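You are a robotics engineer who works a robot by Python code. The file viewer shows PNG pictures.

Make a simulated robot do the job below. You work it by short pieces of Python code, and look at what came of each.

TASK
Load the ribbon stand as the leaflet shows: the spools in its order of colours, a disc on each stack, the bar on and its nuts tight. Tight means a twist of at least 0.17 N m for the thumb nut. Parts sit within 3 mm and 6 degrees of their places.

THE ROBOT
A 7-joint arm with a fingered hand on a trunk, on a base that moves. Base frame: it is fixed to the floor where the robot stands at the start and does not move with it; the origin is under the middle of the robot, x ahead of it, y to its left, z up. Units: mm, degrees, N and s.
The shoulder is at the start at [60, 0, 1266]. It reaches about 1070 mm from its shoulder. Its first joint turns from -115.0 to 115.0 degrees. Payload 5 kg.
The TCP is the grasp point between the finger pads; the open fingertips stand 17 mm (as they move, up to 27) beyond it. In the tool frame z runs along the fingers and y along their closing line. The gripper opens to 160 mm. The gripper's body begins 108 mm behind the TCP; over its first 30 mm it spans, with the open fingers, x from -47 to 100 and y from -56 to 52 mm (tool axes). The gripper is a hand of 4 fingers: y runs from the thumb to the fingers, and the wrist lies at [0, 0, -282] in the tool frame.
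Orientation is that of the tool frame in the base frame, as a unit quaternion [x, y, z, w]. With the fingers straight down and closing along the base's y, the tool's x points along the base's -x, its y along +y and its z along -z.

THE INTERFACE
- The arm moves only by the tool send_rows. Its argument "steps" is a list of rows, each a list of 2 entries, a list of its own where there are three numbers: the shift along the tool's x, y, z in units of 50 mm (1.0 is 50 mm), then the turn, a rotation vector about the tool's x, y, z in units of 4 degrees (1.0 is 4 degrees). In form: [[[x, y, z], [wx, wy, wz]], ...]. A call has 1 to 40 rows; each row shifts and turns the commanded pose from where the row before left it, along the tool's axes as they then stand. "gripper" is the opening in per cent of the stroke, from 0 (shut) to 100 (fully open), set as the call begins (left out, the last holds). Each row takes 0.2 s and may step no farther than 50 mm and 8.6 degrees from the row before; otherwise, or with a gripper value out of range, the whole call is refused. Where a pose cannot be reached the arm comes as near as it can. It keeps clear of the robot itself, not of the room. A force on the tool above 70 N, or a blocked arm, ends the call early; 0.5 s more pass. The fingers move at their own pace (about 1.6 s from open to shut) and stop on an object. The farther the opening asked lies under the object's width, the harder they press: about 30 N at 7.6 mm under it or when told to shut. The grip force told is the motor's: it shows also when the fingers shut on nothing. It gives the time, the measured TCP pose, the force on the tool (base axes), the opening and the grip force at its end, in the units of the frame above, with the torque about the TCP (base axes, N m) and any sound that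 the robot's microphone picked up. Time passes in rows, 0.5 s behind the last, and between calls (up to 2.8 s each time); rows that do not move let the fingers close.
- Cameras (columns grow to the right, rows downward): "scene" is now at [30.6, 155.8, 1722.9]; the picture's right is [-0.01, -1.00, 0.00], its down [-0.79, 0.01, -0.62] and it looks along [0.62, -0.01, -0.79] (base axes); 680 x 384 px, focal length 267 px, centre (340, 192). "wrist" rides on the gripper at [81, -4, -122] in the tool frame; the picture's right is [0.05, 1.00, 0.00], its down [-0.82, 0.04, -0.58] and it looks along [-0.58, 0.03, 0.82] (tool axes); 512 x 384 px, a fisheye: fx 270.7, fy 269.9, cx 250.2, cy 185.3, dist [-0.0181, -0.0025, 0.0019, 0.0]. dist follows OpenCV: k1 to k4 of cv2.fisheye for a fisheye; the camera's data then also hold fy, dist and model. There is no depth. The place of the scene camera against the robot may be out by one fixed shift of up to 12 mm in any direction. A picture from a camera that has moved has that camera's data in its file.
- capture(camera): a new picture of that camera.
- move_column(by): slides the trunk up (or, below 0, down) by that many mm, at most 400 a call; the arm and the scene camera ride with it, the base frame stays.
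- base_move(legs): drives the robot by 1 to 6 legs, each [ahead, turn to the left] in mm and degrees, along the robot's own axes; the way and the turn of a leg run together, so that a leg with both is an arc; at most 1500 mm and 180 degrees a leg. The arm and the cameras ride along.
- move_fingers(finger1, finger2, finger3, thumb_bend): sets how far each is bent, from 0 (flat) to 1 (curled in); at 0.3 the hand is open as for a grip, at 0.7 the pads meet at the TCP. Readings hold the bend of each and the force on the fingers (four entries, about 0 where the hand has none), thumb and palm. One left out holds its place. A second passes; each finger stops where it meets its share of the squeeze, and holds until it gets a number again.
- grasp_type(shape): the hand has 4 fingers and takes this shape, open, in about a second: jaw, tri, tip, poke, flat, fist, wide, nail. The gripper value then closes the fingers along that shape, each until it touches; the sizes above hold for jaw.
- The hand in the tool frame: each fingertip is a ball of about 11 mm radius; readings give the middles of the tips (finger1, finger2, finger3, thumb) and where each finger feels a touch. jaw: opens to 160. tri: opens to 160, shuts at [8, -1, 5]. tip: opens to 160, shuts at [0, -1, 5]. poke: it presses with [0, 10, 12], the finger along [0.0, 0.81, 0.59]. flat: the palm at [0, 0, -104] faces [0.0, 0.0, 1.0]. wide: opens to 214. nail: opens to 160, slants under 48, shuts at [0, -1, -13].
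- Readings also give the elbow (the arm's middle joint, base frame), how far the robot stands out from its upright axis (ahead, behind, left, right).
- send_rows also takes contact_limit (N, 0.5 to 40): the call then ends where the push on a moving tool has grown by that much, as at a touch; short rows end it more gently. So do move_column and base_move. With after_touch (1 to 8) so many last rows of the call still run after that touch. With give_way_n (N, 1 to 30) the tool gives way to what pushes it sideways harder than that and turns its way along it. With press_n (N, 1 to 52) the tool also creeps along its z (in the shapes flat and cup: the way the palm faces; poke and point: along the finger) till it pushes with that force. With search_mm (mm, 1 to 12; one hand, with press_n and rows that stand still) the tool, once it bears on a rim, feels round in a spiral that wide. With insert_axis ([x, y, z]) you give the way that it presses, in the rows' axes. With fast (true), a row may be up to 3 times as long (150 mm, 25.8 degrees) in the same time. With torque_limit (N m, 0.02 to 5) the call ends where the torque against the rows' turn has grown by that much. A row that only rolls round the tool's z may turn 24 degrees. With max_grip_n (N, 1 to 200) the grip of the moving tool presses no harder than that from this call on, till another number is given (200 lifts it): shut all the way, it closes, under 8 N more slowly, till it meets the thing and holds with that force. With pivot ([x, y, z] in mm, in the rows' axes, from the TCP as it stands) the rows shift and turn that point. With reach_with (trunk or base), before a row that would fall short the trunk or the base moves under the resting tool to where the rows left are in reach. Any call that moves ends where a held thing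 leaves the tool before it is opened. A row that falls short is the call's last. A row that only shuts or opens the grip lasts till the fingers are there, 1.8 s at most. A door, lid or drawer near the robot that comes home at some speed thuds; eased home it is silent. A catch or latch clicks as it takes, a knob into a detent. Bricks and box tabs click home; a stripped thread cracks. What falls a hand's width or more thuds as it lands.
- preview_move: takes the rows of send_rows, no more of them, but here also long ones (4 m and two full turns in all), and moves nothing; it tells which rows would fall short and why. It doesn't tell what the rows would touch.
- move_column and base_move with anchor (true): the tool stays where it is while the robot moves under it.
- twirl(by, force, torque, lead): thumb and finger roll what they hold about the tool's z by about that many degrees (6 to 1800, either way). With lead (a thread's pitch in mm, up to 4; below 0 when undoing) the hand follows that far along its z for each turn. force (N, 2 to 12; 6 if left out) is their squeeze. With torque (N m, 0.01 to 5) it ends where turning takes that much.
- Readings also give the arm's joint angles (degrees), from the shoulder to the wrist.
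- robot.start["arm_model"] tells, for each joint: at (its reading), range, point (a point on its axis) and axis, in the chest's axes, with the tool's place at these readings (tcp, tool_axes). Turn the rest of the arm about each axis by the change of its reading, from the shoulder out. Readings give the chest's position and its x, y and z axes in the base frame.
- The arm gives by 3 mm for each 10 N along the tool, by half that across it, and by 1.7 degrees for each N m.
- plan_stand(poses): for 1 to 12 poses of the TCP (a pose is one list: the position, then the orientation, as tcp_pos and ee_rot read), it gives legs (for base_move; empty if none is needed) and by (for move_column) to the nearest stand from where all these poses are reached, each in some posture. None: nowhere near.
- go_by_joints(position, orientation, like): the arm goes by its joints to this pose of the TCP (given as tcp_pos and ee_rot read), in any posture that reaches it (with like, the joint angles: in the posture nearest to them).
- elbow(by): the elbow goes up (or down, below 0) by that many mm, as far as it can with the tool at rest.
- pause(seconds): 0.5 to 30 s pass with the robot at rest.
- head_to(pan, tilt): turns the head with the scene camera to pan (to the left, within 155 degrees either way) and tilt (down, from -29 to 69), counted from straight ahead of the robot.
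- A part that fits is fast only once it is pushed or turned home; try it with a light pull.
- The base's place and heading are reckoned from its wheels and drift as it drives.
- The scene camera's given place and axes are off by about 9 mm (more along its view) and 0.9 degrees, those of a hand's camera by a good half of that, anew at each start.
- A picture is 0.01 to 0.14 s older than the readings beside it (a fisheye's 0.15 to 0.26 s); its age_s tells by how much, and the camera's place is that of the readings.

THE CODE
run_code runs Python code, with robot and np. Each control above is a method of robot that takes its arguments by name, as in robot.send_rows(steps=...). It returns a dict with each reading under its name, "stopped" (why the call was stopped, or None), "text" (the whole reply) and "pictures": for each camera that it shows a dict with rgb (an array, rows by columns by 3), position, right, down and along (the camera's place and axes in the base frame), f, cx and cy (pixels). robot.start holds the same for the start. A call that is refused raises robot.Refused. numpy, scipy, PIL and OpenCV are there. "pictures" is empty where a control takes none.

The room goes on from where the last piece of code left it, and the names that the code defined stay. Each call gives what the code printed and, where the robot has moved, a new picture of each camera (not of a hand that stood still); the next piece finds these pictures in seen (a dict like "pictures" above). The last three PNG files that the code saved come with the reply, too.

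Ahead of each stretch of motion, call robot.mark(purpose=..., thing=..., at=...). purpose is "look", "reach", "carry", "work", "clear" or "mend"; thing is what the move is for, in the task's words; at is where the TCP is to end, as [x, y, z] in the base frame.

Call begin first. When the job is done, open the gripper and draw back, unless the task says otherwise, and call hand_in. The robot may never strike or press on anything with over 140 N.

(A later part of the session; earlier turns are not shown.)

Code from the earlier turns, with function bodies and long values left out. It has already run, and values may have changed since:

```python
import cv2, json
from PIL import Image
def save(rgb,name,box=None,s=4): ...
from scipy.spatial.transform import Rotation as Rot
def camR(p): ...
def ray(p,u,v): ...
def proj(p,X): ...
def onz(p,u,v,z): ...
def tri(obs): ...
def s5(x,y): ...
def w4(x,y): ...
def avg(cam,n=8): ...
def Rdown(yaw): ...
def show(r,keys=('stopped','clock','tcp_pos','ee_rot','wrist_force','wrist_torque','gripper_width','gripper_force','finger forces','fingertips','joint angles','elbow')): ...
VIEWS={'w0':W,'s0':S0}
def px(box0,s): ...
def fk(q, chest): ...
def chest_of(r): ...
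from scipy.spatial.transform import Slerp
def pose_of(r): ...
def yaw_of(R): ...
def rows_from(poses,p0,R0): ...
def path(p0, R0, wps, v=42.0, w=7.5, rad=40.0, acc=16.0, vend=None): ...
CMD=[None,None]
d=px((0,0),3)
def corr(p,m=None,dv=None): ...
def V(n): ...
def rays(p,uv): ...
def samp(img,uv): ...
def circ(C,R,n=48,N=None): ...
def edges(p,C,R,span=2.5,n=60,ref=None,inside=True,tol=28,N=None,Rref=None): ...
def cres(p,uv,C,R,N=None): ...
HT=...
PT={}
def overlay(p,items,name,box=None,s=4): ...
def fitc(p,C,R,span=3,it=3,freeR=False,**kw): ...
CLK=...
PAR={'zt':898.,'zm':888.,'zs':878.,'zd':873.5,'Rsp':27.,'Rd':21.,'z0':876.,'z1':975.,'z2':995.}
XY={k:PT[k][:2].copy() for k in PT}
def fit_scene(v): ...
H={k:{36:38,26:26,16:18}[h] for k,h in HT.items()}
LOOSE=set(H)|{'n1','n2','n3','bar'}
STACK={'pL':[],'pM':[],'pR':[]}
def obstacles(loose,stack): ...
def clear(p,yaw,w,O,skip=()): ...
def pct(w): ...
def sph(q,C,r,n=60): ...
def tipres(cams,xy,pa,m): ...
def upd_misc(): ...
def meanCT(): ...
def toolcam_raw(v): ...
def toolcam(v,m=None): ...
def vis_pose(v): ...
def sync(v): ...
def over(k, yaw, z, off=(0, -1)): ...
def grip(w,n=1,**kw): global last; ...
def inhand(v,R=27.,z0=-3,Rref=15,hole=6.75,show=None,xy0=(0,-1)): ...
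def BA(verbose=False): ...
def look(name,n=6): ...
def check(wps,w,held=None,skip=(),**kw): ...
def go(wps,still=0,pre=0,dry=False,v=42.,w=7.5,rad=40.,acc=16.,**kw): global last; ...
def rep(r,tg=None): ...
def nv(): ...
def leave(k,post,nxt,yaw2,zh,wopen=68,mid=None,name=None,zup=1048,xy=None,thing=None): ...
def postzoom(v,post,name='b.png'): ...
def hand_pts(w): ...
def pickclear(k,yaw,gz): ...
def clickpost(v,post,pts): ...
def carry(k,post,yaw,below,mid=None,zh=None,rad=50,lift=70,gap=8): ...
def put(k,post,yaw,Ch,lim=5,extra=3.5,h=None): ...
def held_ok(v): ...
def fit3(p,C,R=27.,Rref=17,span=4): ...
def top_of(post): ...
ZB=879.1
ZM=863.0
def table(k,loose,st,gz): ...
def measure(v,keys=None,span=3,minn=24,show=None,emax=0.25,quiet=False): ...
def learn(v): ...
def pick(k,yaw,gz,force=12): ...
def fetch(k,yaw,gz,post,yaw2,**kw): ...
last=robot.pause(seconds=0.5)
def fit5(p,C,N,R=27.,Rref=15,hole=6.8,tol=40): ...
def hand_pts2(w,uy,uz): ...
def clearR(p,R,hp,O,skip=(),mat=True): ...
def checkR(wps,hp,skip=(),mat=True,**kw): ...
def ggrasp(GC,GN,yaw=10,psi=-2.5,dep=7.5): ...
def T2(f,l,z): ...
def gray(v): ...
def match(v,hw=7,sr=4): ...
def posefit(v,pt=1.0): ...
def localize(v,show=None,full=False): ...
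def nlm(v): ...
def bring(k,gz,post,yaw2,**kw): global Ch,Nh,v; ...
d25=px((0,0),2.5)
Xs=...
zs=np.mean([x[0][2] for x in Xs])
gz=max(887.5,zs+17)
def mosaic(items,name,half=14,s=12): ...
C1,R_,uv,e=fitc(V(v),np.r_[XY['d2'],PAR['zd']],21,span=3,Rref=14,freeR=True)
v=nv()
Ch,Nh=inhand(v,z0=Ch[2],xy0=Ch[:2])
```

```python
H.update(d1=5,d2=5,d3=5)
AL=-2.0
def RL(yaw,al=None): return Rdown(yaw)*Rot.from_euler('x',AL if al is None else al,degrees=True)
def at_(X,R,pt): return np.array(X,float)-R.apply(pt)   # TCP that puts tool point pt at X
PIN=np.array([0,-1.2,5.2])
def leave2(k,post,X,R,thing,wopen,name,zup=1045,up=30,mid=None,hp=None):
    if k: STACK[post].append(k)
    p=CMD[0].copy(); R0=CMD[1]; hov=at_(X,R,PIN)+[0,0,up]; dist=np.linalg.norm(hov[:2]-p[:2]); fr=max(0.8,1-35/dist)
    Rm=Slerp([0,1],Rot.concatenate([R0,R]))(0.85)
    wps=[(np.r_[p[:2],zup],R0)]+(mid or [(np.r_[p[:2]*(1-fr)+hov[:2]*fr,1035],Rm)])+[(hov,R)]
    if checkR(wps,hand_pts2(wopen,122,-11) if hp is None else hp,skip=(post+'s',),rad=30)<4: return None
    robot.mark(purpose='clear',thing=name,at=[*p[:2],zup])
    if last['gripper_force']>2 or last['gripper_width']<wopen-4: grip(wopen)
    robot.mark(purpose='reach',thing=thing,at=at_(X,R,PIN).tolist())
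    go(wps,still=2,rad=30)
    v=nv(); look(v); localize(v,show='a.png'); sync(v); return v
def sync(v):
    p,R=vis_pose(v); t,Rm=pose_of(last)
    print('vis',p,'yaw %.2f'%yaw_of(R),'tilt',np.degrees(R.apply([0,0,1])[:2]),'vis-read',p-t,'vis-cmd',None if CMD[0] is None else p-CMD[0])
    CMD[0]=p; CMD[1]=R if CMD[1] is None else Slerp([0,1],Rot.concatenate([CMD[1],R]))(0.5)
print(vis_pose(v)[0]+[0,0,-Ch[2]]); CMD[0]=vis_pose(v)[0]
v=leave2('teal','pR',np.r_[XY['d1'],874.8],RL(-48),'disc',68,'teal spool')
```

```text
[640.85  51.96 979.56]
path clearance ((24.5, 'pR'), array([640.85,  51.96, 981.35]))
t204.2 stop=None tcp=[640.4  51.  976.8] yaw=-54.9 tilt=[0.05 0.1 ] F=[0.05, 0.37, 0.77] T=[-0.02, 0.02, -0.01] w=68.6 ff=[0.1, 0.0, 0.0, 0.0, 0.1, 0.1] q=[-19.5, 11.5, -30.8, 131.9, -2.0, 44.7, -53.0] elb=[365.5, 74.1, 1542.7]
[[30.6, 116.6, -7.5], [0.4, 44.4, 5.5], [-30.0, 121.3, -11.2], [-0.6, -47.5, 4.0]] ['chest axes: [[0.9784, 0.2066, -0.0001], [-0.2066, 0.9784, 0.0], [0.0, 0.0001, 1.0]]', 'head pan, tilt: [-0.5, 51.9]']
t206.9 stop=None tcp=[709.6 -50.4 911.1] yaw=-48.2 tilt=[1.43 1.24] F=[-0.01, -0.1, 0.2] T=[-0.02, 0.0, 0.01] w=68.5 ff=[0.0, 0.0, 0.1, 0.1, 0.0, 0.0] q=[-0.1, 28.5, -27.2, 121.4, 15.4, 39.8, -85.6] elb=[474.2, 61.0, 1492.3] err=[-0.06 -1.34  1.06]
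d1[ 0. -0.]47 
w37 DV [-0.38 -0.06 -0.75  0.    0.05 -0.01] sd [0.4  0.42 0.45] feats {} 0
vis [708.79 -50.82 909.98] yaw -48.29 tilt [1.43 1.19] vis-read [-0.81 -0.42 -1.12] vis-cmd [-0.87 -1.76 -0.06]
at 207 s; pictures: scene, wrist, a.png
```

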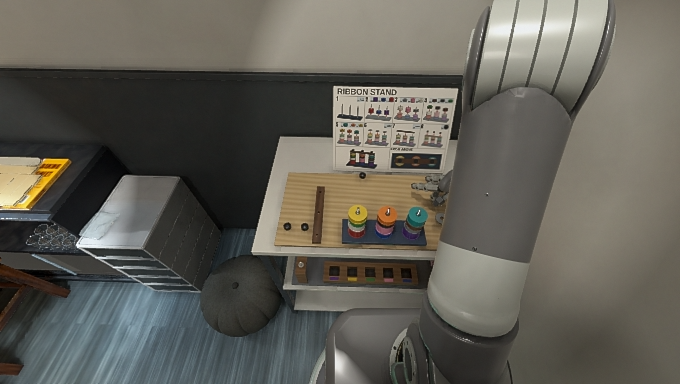

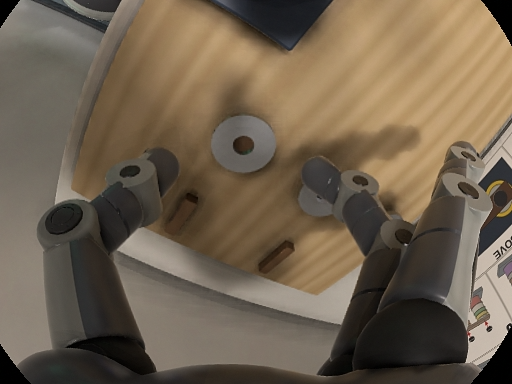

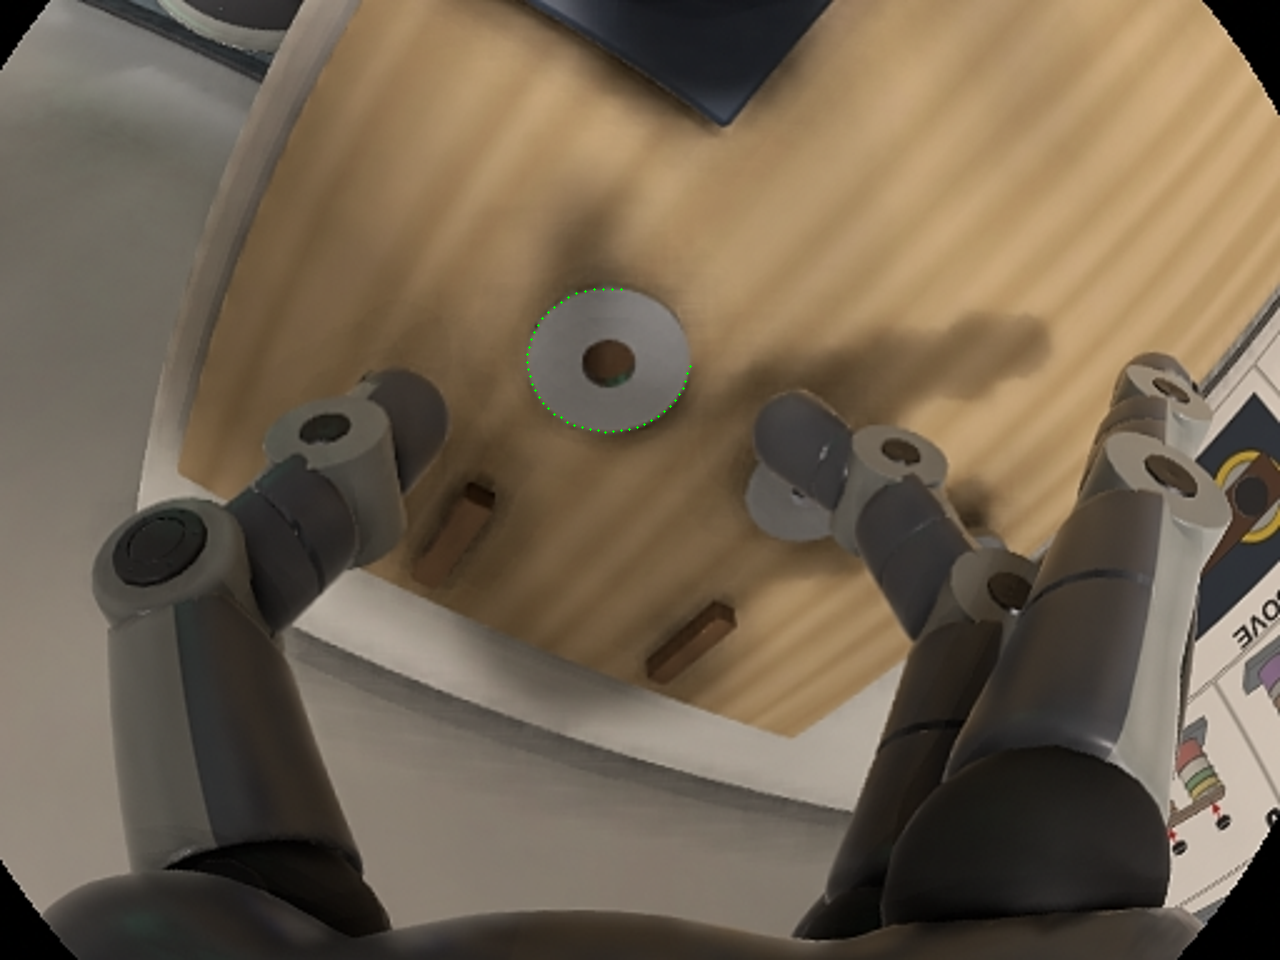

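```python
def down_to(X,R,w,pt=None):
    t=at_(X,R,PIN if pt is None else pt)
    go([(t+[0,0,12],R),(t,R)],v=5,acc=5,rad=4,contact_limit=2.5,gripper=pct(w),still=1)
    print(last['fingertips'])
down_to(np.r_[XY['d1'],874.8],RL(-48),54)
v=nv(); look(v,8); Ch,Nh=inhand(v,R=21,z0=4,Rref=13,show='b.png')
```

```text
t209.0 stop=stopped in row 8: the force on the tool changed by as much a tcp=[708.9 -49.2 881.6] yaw=-47.8 tilt=[1.49 1.1 ] F=[0.6, 0.8, 1.0] T=[-0.02, 0.02, 0.03] w=53.6 ff=[0.0, 0.0, 0.0, 0.0, 0.8, 0.1] q=[2.0, 31.8, -24.4, 121.3, 18.7, 36.0, -86.8] elb=[495.0, 61.2, 1479.5] err=[-0.76 -0.14  1.56]
[[30.3, 123.0, -13.4], [-0.8, 37.1, 7.1], [-29.0, 125.3, -14.7], [0.2, -39.9, 4.3]]
in hand [ 0.71 -1.    5.42] tilt [ 0.36 -1.79] n 81 med 0.12 hole 6.84
at 209 s; pictures: scene, wrist, b.png
```

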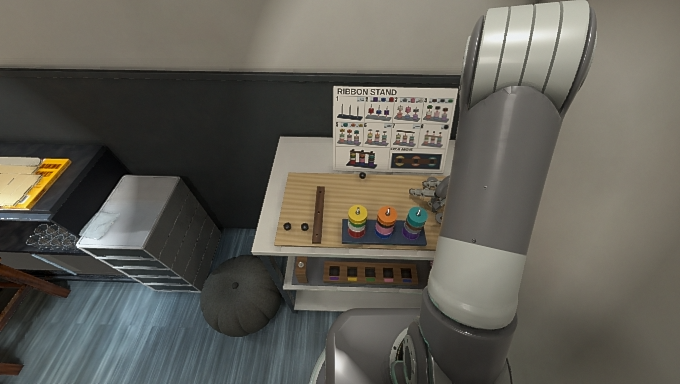

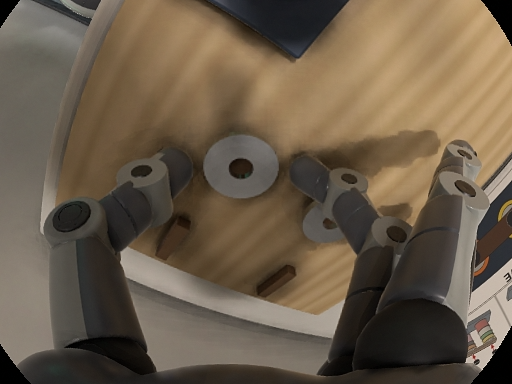

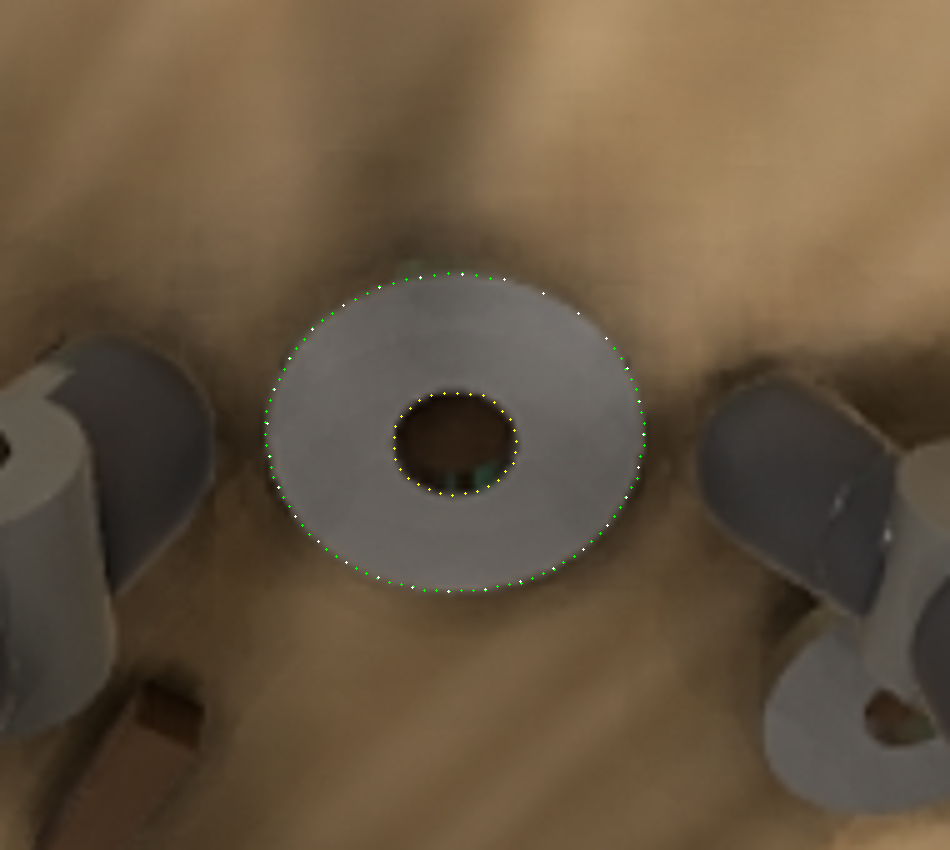

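```python
CMD[1]=RL(-48); CMD[0]=at_(np.r_[XY['d1'],PAR['zd']],CMD[1],Ch)
grip(0,n=2,max_grip_n=8); print(last.get('touch'))
v=nv(); look(v,4); Ch,Nh=inhand(v,R=21,z0=5,Rref=13)
if min(last['finger forces'][1],last['finger forces'][4])>3:
    robot.mark(purpose='carry',thing='disc',at=[*XY['pR'],996])
    go([(CMD[0]+[0,0,25],CMD[1])],v=8,acc=5); print(last['fingertips'],last.get('touch'))
    v=nv(); look(v,4); Ch,Nh=inhand(v,R=21,z0=5,Rref=13,show='b.png')
```

```text
t210.7 stop=None tcp=[708.6 -49.3 881.8] yaw=-47.8 tilt=[1.49 1.1 ] F=[-0.21, -0.25, 1.06] T=[-0.04, 0.09, -0.02] w=36.8 ff=[0.0, 7.0, 0.1, 0.1, 7.9, 0.1] q=[2.0, 31.8, -24.4, 121.3, 18.7, 36.0, -86.8] elb=[495.0, 61.2, 1479.5]
[[29.8, 106.8, -1.7], [-0.5, 27.8, 5.3], [-30.1, 108.9, -2.8], [0.6, -31.6, 4.1]] ['chest axes: [[0.9784, 0.2066, 0.0], [-0.2066, 0.9784, 0.0], [0.0, 0.0, 1.0]]', 'head pan, tilt: [-0.5, 51.9]']
[None, [-1.7, 19.9, 7.2], None, [1.2, -22.6, 7.4]]
in hand [ 0.67 -1.94  4.99] tilt [ 0.91 -1.  ] n 58 med 0.13 hole 6.8
t212.1 stop=None tcp=[710.  -49.2 905.6] yaw=-47.8 tilt=[1.59 1.05] F=[0.2, -0.8, -0.5] T=[0.02, 0.03, 0.0] w=36.8 ff=[0.0, 6.8, 0.0, 0.1, 6.8, 0.0] q=[0.4, 28.8, -26.3, 121.3, 15.3, 39.2, -85.4] elb=[474.8, 60.4, 1492.5] err=[ 0.02  0.52 -0.85]
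[[30.6, 93.9, 4.3], [-0.5, 27.8, 5.3], [-29.8, 94.4, 4.0], [0.6, -31.6, 4.1]] [None, [-1.1, 19.7, 7.7], None, [0.5, -22.3, 8.1]]
in hand [ 0.26 -1.83  5.81] tilt [ 0.27 -1.05] n 48 med 0.12 hole 6.81
at 212 s; pictures: scene, wrist, b.png
```

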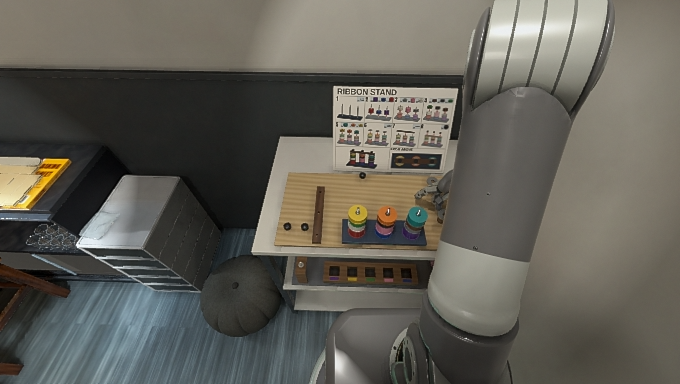

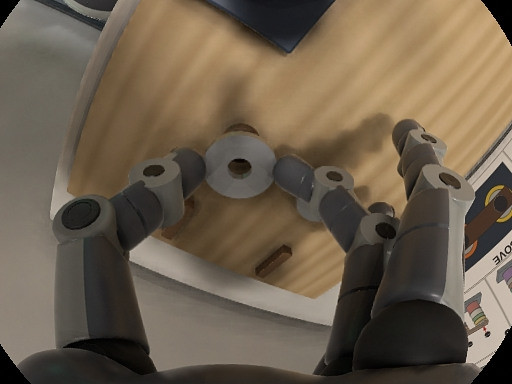

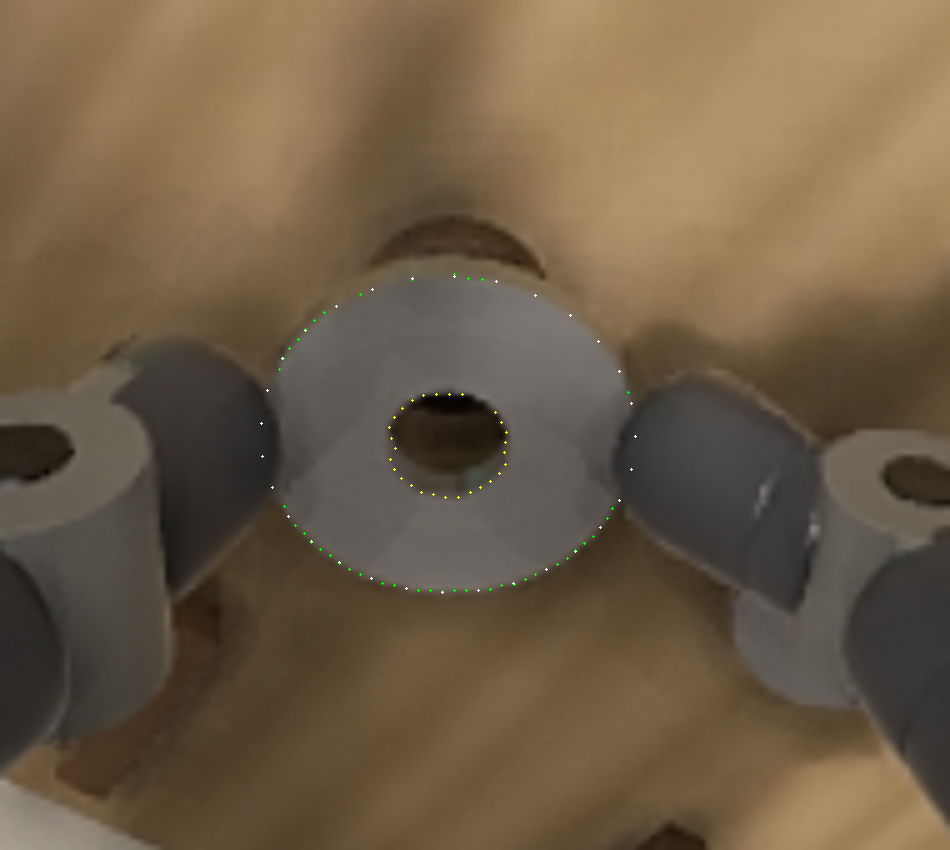

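```python
HD=hand_pts2(38,94,4)
def bring_disc(k,post,R,lift=60):
    global Ch,Nh,v
    LOOSE.discard(k); p=CMD[0].copy(); tgt=at_(np.r_[XY[post],PAR['z2']+7+5],R,Ch); zh=tgt[2]+22
    dist=np.linalg.norm(tgt[:2]-p[:2]); fr=min(0.3,35/dist)
    wps=[(p+[0,0,lift],CMD[1]),(np.r_[p[:2]*(1-fr)+tgt[:2]*fr,zh],Slerp([0,1],Rot.concatenate([CMD[1],R]))(0.3)),(np.r_[tgt[:2],zh],R),(tgt,R)]
    if checkR(wps,HD,mat=False)<4: return False
    go(wps,still=2,v=30,acc=8)
    if last['stopped']: return False
    v=nv(); look(v); Ch,Nh=inhand(v,R=21,z0=5.5,Rref=13,xy0=Ch[:2]); localize(v,show='c.png'); sync(v); return True
def disc_on(post,R,z):
    t=at_(np.r_[XY[post],z],R,Ch); print('correction',(t-CMD[0])[:2])
    go([(np.r_[t[:2],CMD[0][2]-4],R),(t,R)],v=5,acc=5,rad=2,contact_limit=2.5,still=1)
def tipview(v,post,name='b.png'):
    q=toolcam(v); c=V(v)
    it=[(proj(c,circ(np.r_[XY[post],PAR[z]],r_,24)),(255,0,0)) for z,r_ in(('z1',5),('z2',2.1))]
    it+=[(proj(q,circ(Ch-Nh*(PAR['z2']-(vis_pose(v)[0]+vis_pose(v)[1].apply(Ch))[2]),2.1,24)),(0,255,0))]
    overlay(c,it,name,(210,140,270,210),12)
if bring_disc('d1','pR',RL(-48)) and nlm(v)>=2:
    disc_on('pR',RL(-48),997)
    v=nv(); look(v,8); Ch,Nh=inhand(v,R=21,z0=5.5,Rref=15,xy0=Ch[:2]); localize(v,show='a.png'); sync(v); tipview(v,'pR')
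```

```text
path clearance ((16.4, 'pR'), array([ 637.06,   50.61, 1024.64]))
t215.2 stop=None tcp=[ 636.6   50.5 1024.9] yaw=-47.8 tilt=[1.59 1.05] F=[0.55, 0.31, -1.11] T=[-0.01, -0.01, -0.03] w=36.7 ff=[0.0, 6.7, 0.0, 0.0, 6.6, 0.0] q=[-17.5, 3.6, -28.5, 131.3, -9.4, 51.4, -57.6] elb=[322.5, 46.8, 1552.5] err=[-0.46 -0.11  0.26]
in hand [ 0.29 -1.89  5.94] tilt [ 0.18 -0.68] n 35 med 0.13 hole 6.82
d2[-0.  0.]59 
learned orange [-0.89  0.43] 26.98
w41 DV [ 0.65 -0.14  0.3  -0.05 -0.07 -0.02] sd [0.48 0.43 0.48] feats {0: (-0.0, -0.0), 13: (-0.0, 0.0)} 9
vis [ 637.26   50.87 1024.6 ] yaw -47.79 tilt [1.45 1.17] vis-read [ 0.66  0.37 -0.3 ] vis-cmd [ 0.2   0.26 -0.04]
correction [-0.13 -0.25]
t216.8 stop=None tcp=[ 638.1   50.4 1002.8] yaw=-47.8 tilt=[1.59 1.05] F=[0.1, -0.5, -1.0] T=[0.02, 0.0, 0.01] w=36.7 ff=[0.0, 6.7, 0.0, 0.0, 6.5, 0.0] q=[-16.7, 6.6, -28.1, 132.2, -5.8, 47.4, -58.8] elb=[336.6, 57.1, 1548.9] err=[ 0.97 -0.23 -0.2 ]
in hand [ 1.28 -1.83  6.76] tilt [-6.8  -0.09] n 31 med 0.14 hole 6.15
d2[ 0. -0.]58 orange@[-0.  0.]47 
w42 DV [ 0.09  0.53  1.03  0.04 -0.05 -0.01] sd [0.11 0.12 0.18] feats {0: (-0.1, -0.0), 13: (-0.0, -0.0)} 7
vis [ 637.63   51.23 1004.02] yaw -47.80 tilt [1.47 1.21] vis-read [-0.47  0.83  1.22] vis-cmd [0.5  0.6  1.01]
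at 217 s; pictures: scene, wrist, c.png, a.png, b.png
```

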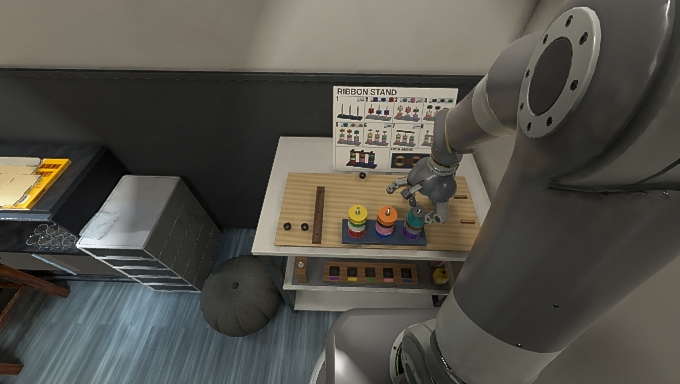

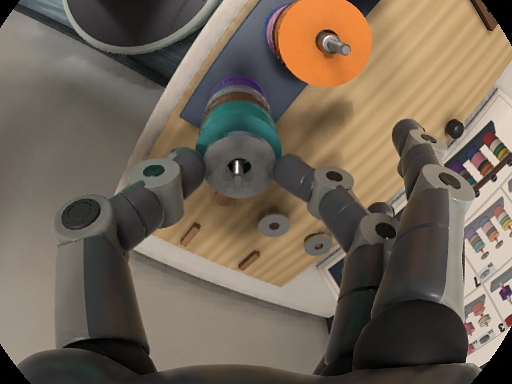

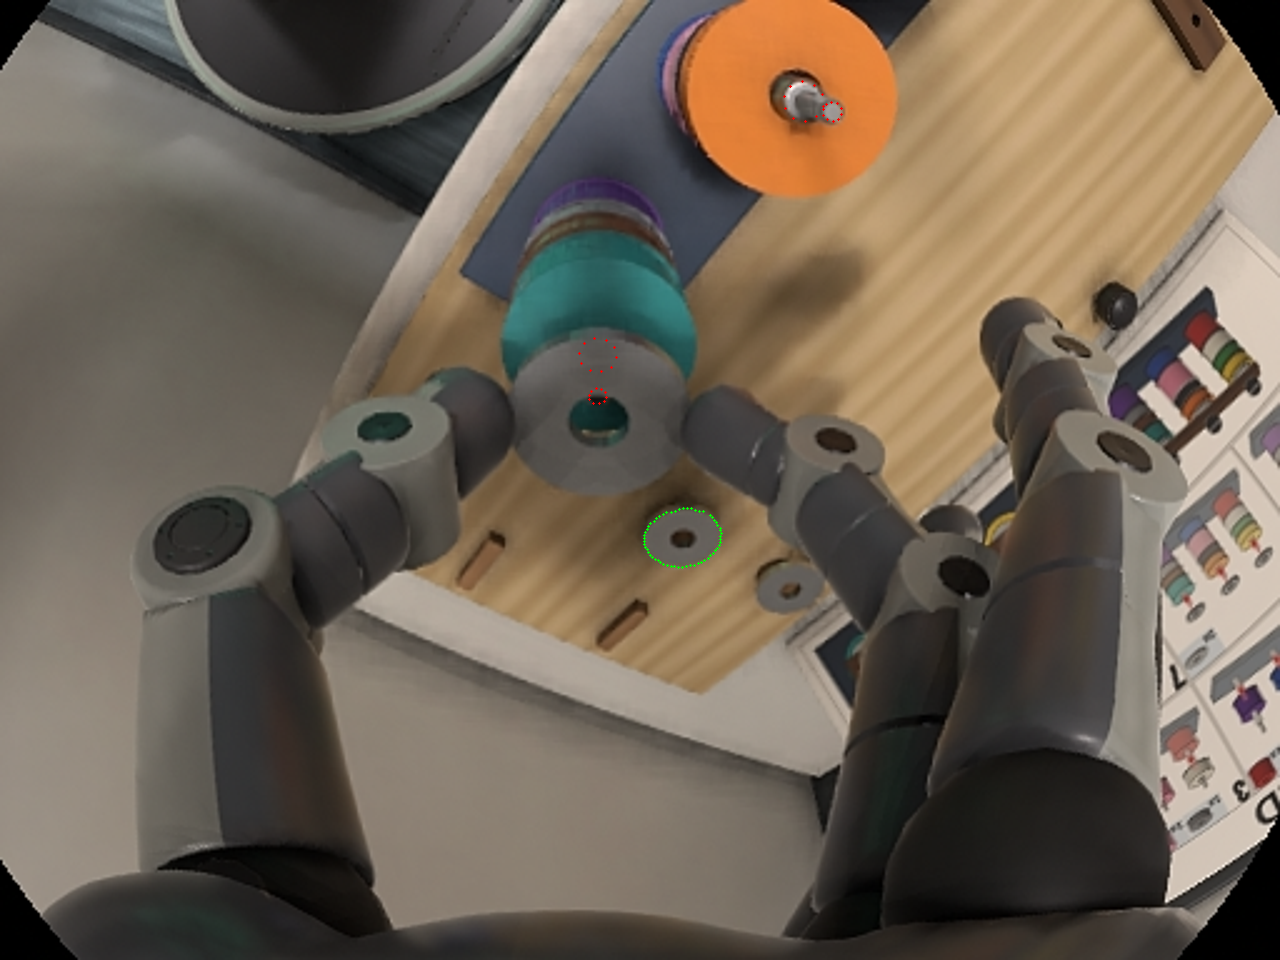

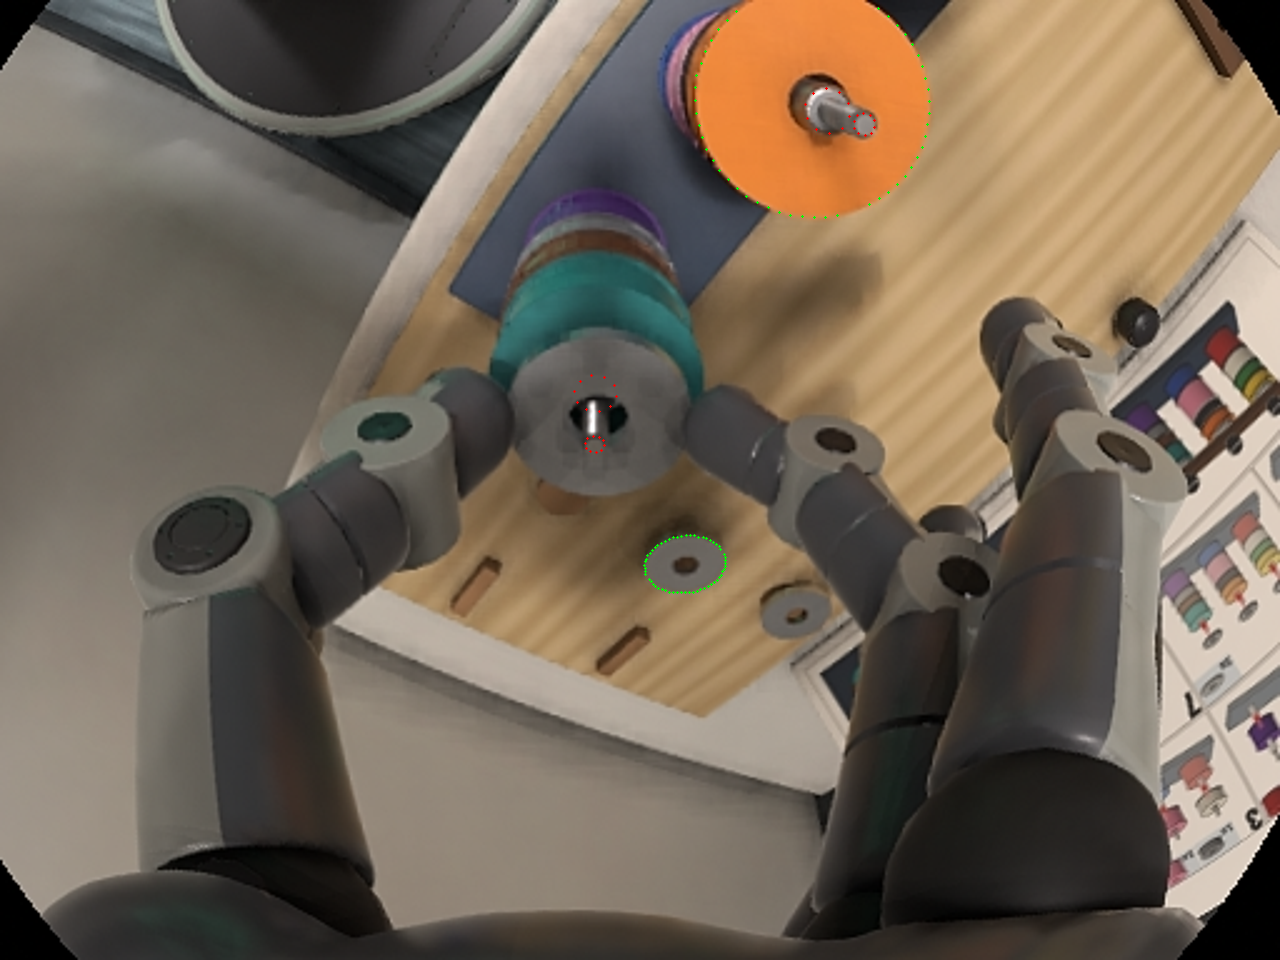

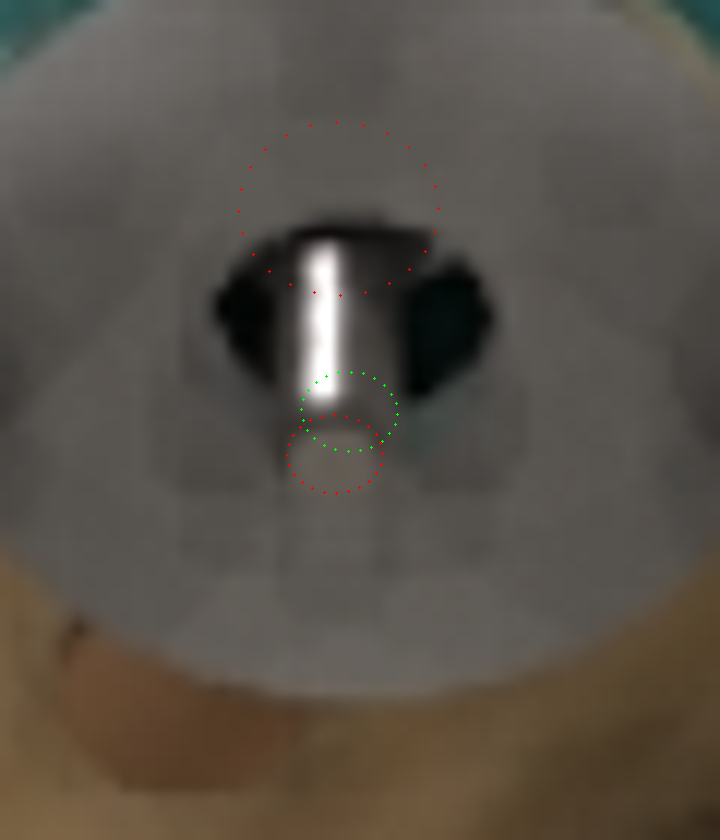

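```python
Ch=np.array([0.29,-1.89,5.94]); Nh=np.array([0,-0.012,1.])
def disc_down(post,R):
    t=at_(np.r_[XY[post],985],R,Ch); print('correction',(t-CMD[0])[:2]); z0=CMD[0][2]; zr=last['tcp_pos'][2]
    go([(np.r_[t[:2],z0-2],R),(t,R)],v=2.5,acc=2.5,rad=1,contact_limit=2.0)
    CMD[0]=np.r_[t[:2],z0+last['tcp_pos'][2]-zr]; CMD[1]=R; print('disc top at',CMD[0][2]-Ch[2], last.get('touch'))
disc_down('pR',RL(-48))
v=nv(); look(v,8); localize(v,show='a.png'); sync(v); print('offset',(CMD[0]+CMD[1].apply(Ch))-np.r_[XY['pR'],PAR['z1']]); tipview(v,'pR')
```

```text
correction [-0.51 -0.6 ]
t218.8 stop=stopped in row 7: the force on the tool changed by as much a tcp=[636.6  50.6 993.7] yaw=-47.9 tilt=[1.58 1.3 ] F=[0.4, 0.5, 1.6] T=[0.0, 0.0, -0.01] w=36.2 ff=[0.0, 7.6, 0.1, 0.0, 6.1, 0.0] q=[-16.4, 7.5, -27.9, 133.0, -4.3, 45.4, -59.1] elb=[343.1, 58.0, 1547.0] err=[-0.52 -0.03  2.7 ]
disc top at 988.9752058974393 [None, [-2.0, 21.3, 8.3], None, [1.3, -22.1, 6.8]]
d3[ 0.1 -0.1]53 d2[-0.1  0.1]59 orange@[ 0. -0.]45 
w43 DV [-0.21 -0.08 -0.99  0.13 -0.12 -0.03] sd [0.1  0.12 0.16] feats {0: (0.1, -0.1), 13: (-0.1, -0.0)} 5
vis [636.61  50.73 993.21] yaw -47.81 tilt [1.6 1.3] vis-read [ 0.01  0.13 -0.49] vis-cmd [-0.51  0.1  -1.7 ]
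offset [-0.5   0.1   2.28]
at 219 s; pictures: scene, wrist, a.png, b.png
```

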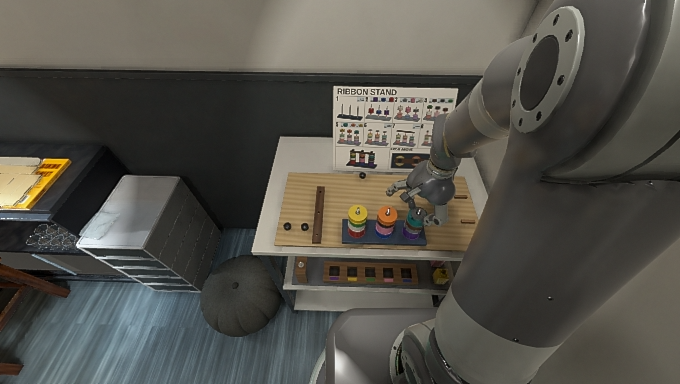

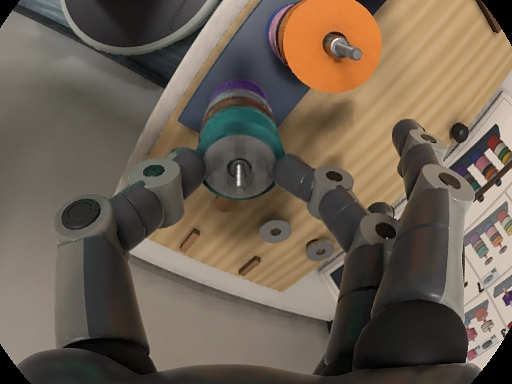

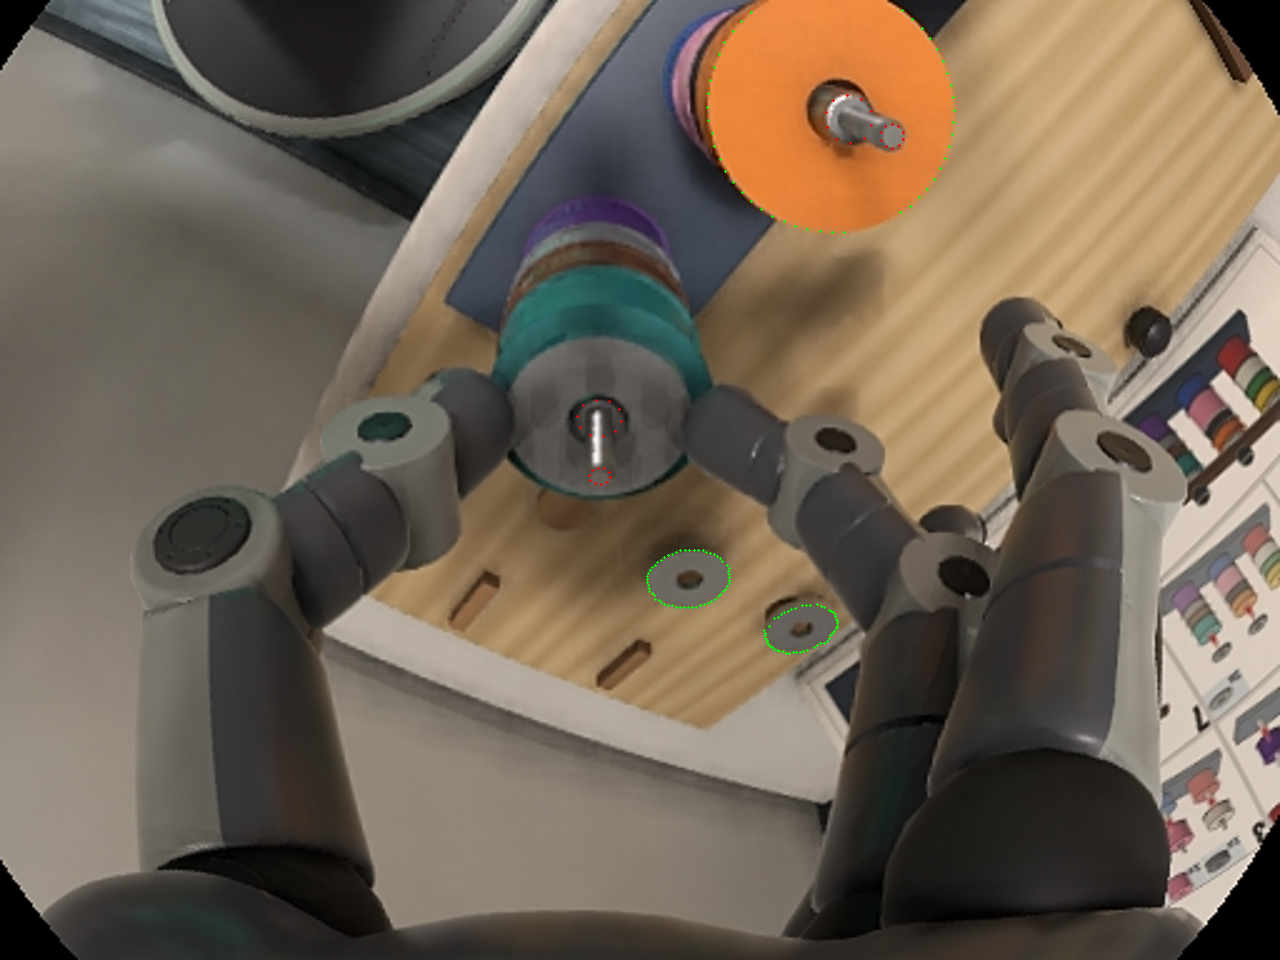

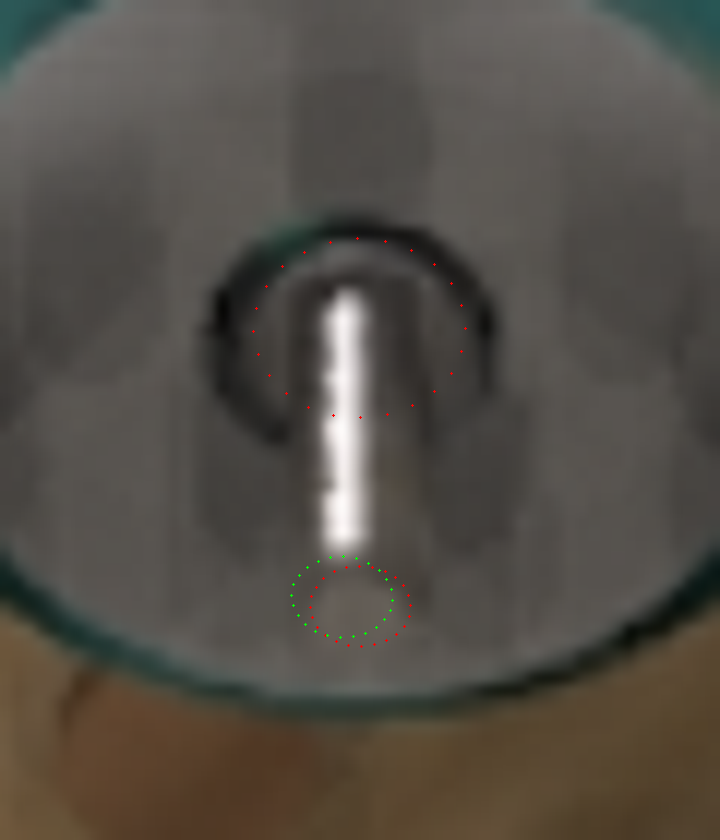

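```python
def obstacles(loose,stack):
    O=[]
    for k in loose:
        if k in HT: O.append((k,XY[k],27,ZM+H[k]))
        elif k[0]=='d': O.append((k,XY[k],21,ZM+13))
        elif k[0]=='n': O.append((k,PT[k][:2],12,ZM+20))
        else:
            for t in np.linspace(-.12,1.12,25): O.append((k,PT['b0'][:2]*(1-t)+PT['b2'][:2]*t,14,ZM+11))
    for p in stack:
        O.append((p,XY[p],5.5,PAR['z2']))
        if stack[p]: O.append((p+'s',XY[p],27,ZB+sum(H[k] for k in stack[p])))
    return O
Rd2=RL(-25); print(clearR(at_(np.r_[XY['d2'],876],Rd2,PIN),Rd2,HD,obstacles(LOOSE,STACK),('d2',),mat=False))
v=leave2('d1','pR',np.r_[XY['d2'],876],Rd2,'disc',56,'disc',up=22)
```

```text
(26.2, 'd3')
path clearance ((17.5, 'd2'), array([783.23, -36.01, 903.24]))
t220.3 stop=None tcp=[636.7  50.7 993.4] yaw=-47.7 tilt=[1.43 1.25] F=[-0.14, 0.02, 0.42] T=[0.0, 0.03, -0.02] w=55.9 ff=[0.1, 0.1, 0.0, 0.1, 0.0, 0.1] q=[-16.4, 7.6, -27.9, 133.0, -4.3, 45.4, -59.1] elb=[342.6, 56.7, 1549.0]
[[30.6, 123.2, -12.7], [0.2, 38.8, 6.2], [-29.3, 123.6, -13.9], [0.0, -40.4, 3.4]] ['chest axes: [[0.9784, 0.2066, 0.0], [-0.2066, 0.9784, 0.0], [0.0, 0.0001, 1.0]]', 'head pan, tilt: [-0.5, 51.9]']
t223.0 stop=None tcp=[781.4 -36.3 904.5] yaw=-25.1 tilt=[0.62 1.74] F=[-0.55, 0.23, -0.3] T=[0.0, -0.02, -0.03] w=56.0 ff=[0.0, 0.0, 0.0, 0.0, 0.0, 0.1] q=[3.6, 35.7, -21.1, 107.6, 9.6, 46.7, -103.0] elb=[515.3, 56.6, 1461.4] err=[-1.83 -0.29  1.26]
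d3[0.1 0. ]55 d2[-0. -0.]53 
w44 DV [-0.31 -0.83 -0.84  0.04  0.04 -0.07] sd [0.25 0.38 0.4 ] feats {} 1
vis [781.44 -37.05 903.87] yaw -25.15 tilt [0.62 1.67] vis-read [ 0.04 -0.75 -0.63] vis-cmd [-1.79 -1.04  0.63]
at 223 s; pictures: scene, wrist, a.png
```

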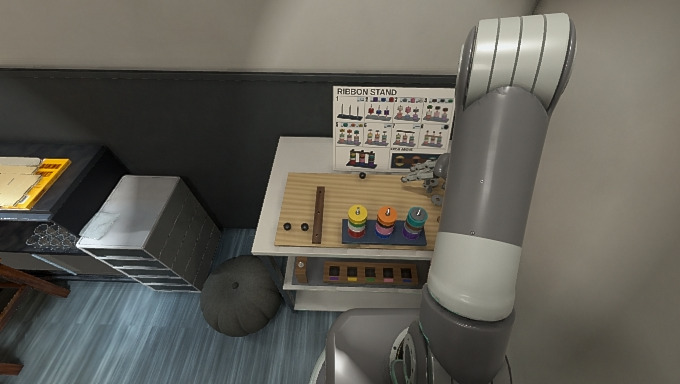

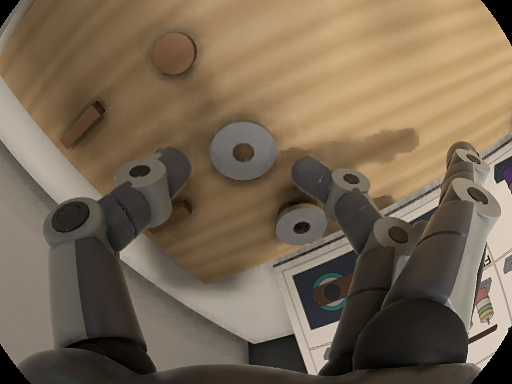

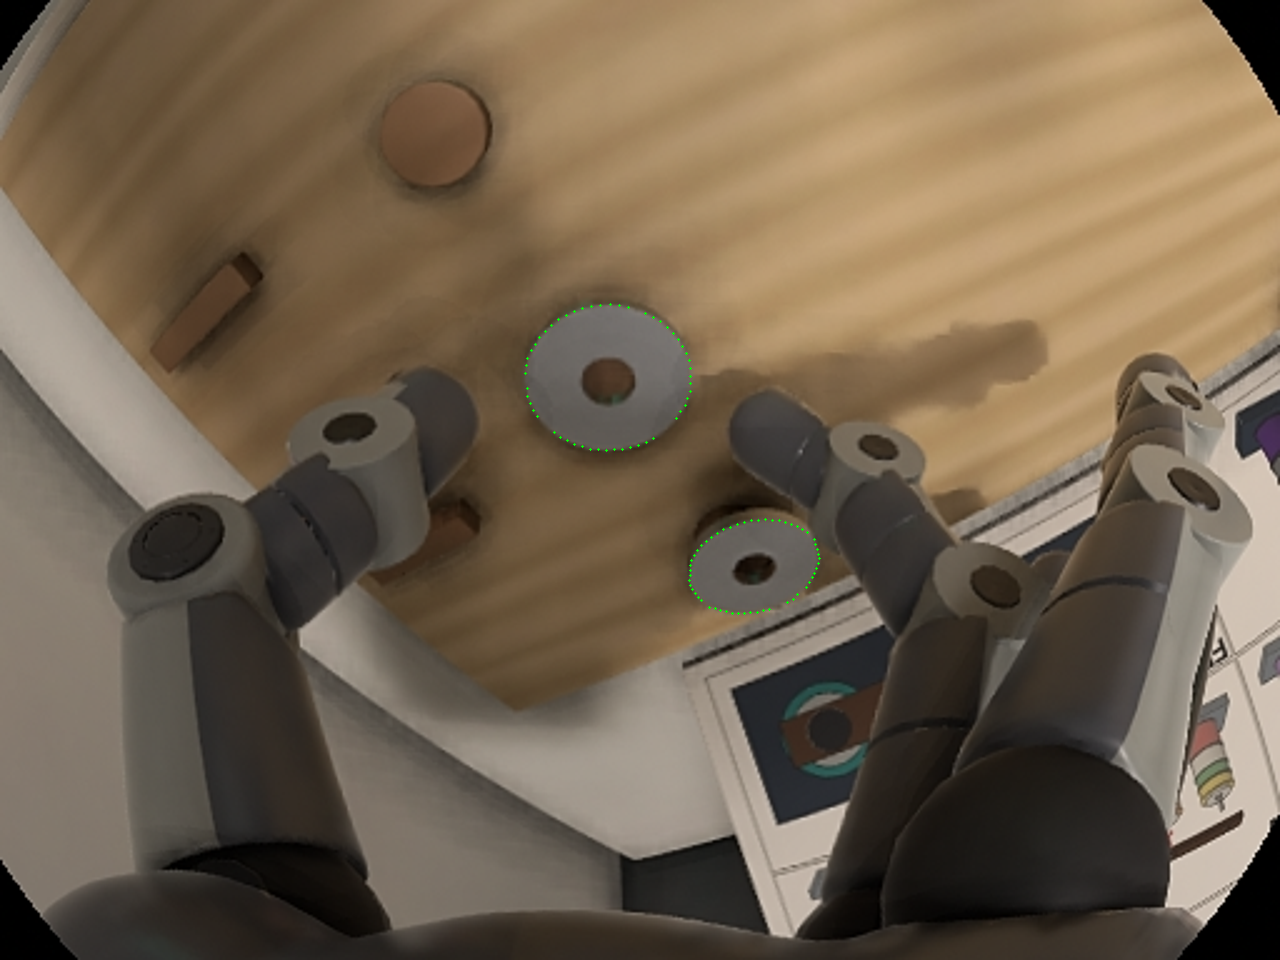

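```python
def take_disc(k,R,post):
    global Ch,Nh,v
    t=at_(np.r_[XY[k],874.5],R,PIN)
    go([(t+[0,0,10],R),(t,R)],v=4,acc=4,rad=4,contact_limit=2.5,still=1)
    v=nv(); look(v,6); Ch,Nh=inhand(v,R=21,z0=5,Rref=13)
    CMD[1]=R; CMD[0]=at_(np.r_[XY[k],PAR['zd']],R,Ch)
    if not(3<Ch[2]<6.3 and abs(Ch[0])<2.5): return False
    grip(0,n=2,max_grip_n=8); print(last.get('touch'))
    robot.mark(purpose='carry',thing='disc',at=[*XY[post],994])
    return min(last['finger forces'][1],last['finger forces'][4])>3
def seat_disc(post,R):
    global v
    disc_on(post,R,997)
    if last['stopped']: return False
    v=nv(); look(v,6); localize(v); sync(v); tipview(v,post)
    disc_down(post,R)
    v=nv(); look(v,6); localize(v,show='a.png'); sync(v); off=(CMD[0]+CMD[1].apply(Ch))-np.r_[XY[post],PAR['z1']]; print('offset',off); tipview(v,post)
    return off[2]<4
if take_disc('d2',Rd2,'pM') and bring_disc('d2','pM',RL(-48),lift=80) and nlm(v)>=2 and abs(Ch[2]-5.5)<2 and np.abs(np.degrees(Nh[:2])).max()<4:
    print(seat_disc('pM',RL(-48)))
```

```text
t225.0 stop=stopped in row 8: the force on the tool changed by as much a tcp=[783.1 -35.2 882.2] yaw=-25.1 tilt=[0.8  1.47] F=[-0.6, -0.2, 1.5] T=[-0.06, 0.02, 0.0] w=55.7 ff=[0.1, 0.0, 0.0, 0.0, 1.3, 0.0] q=[4.5, 38.2, -19.8, 107.3, 11.3, 44.1, -102.8] elb=[526.8, 56.1, 1451.5] err=[-0.13  0.81  2.46]
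in hand [ 0.79 -1.87  5.26] tilt [ 0.23 -1.68] n 71 med 0.11 hole 6.84
t226.5 stop=None tcp=[783.1 -35.2 882.4] yaw=-25.1 tilt=[0.8  1.47] F=[-0.24, -0.3, 1.31] T=[-0.05, 0.04, -0.02] w=37.5 ff=[0.0, 6.6, 0.1, 0.1, 7.4, 0.0] q=[4.5, 38.2, -19.8, 107.3, 11.2, 44.1, -102.8] elb=[526.8, 56.1, 1451.5]
[[30.4, 117.3, -7.5], [0.0, 28.5, 6.2], [-30.0, 116.1, -9.0], [0.7, -32.1, 4.0]] ['chest axes: [[0.9784, 0.2066, 0.0], [-0.2066, 0.9784, 0.0], [0.0, 0.0, 1.0]]', 'head pan, tilt: [-0.5, 51.9]']
[None, [-0.2, 20.2, 6.9], None, [-0.1, -24.1, 7.5]]
path clearance ((16.1, 'pM'), array([ 622.99,  133.93, 1024.09]))
t230.8 stop=None tcp=[ 623.5  134.9 1024.7] yaw=-48.3 tilt=[1.44 1.24] F=[-0.3, -0.04, -0.81] T=[0.04, 0.0, -0.01] w=36.7 ff=[0.1, 6.8, 0.0, 0.0, 6.7, 0.1] q=[-23.0, 3.4, -20.5, 131.3, -10.7, 51.1, -42.6] elb=[315.8, 57.9, 1553.7] err=[0.51 0.97 0.61]
in hand [ 0.24 -1.79  6.45] tilt [-0.9  -2.04] n 37 med 0.11 hole 6.85

learned yellow [1.24 0.15] 26.98
w46 DV [ 0.14 -0.55 -0.53  0.04  0.14 -0.02] sd [0.4  0.61 0.43] feats {4: (0.0, -0.0), 10: (0.0, 0.0)} 11
vis [ 624.25  134.27 1023.83] yaw -48.32 tilt [1.27 1.09] vis-read [ 0.75 -0.63 -0.87] vis-cmd [ 1.26  0.35 -0.26]
correction [-1.72 -0.02]
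t232.3 stop=None tcp=[ 622.3  134.3 1004.2] yaw=-48.3 tilt=[1.44 1.24] F=[0.1, 0.1, -0.3] T=[-0.03, 0.0, 0.01] w=36.7 ff=[0.1, 6.8, 0.1, 0.1, 6.7, 0.0] q=[-22.6, 5.6, -20.2, 132.8, -8.2, 47.1, -42.6] elb=[329.6, 67.0, 1550.1] err=[-0.23  0.05  0.69]
yellow@[-0.  0.]49 
w47 DV [-0.55 -0.01  0.95 -0.11  0.01  0.07] sd [0.15 0.21 0.26] feats {4: (0.1, -0.1)} 6
vis [ 622.3   134.76 1005.09] yaw -48.28 tilt [1.33 1.03] vis-read [-0.    0.46  0.89] vis-cmd [-0.23  0.51  1.58]
correction [ 0.23 -0.51]
t234.2 stop=stopped in row 7: the force on the tool changed by as much a tcp=[621.9 133.9 993.4] yaw=-47.7 tilt=[1.25 1.7 ] F=[0.0, 0.2, 0.3] T=[0.0, 0.01, 0.01] w=36.7 ff=[0.0, 7.8, 0.0, 0.1, 7.1, 0.1] q=[-21.8, 6.9, -20.1, 133.3, -5.9, 45.0, -44.5] elb=[333.7, 69.1, 1549.5] err=[-0.63 -0.35  1.89]
disc top at 987.8384060495548 [None, [0.6, 19.4, 8.0], None, [0.3, -22.3, 6.7]]
d3[-0.1  0. ]55 yellow@[-0. -0.]48 
w48 DV [ 0.15 -0.23 -0.22  0.02 -0.01 -0.03] sd [0.1  0.11 0.2 ] feats {4: (-0.1, -0.0)} 5
vis [622.37 134.02 993.34] yaw -47.79 tilt [1.33 1.65] vis-read [ 0.47  0.12 -0.06] vis-cmd [-0.16 -0.23 -0.95]
offset [-0.17 -0.22  1.9 ]
True
at 234 s; pictures: scene, wrist, c.png, a.png, b.png
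```

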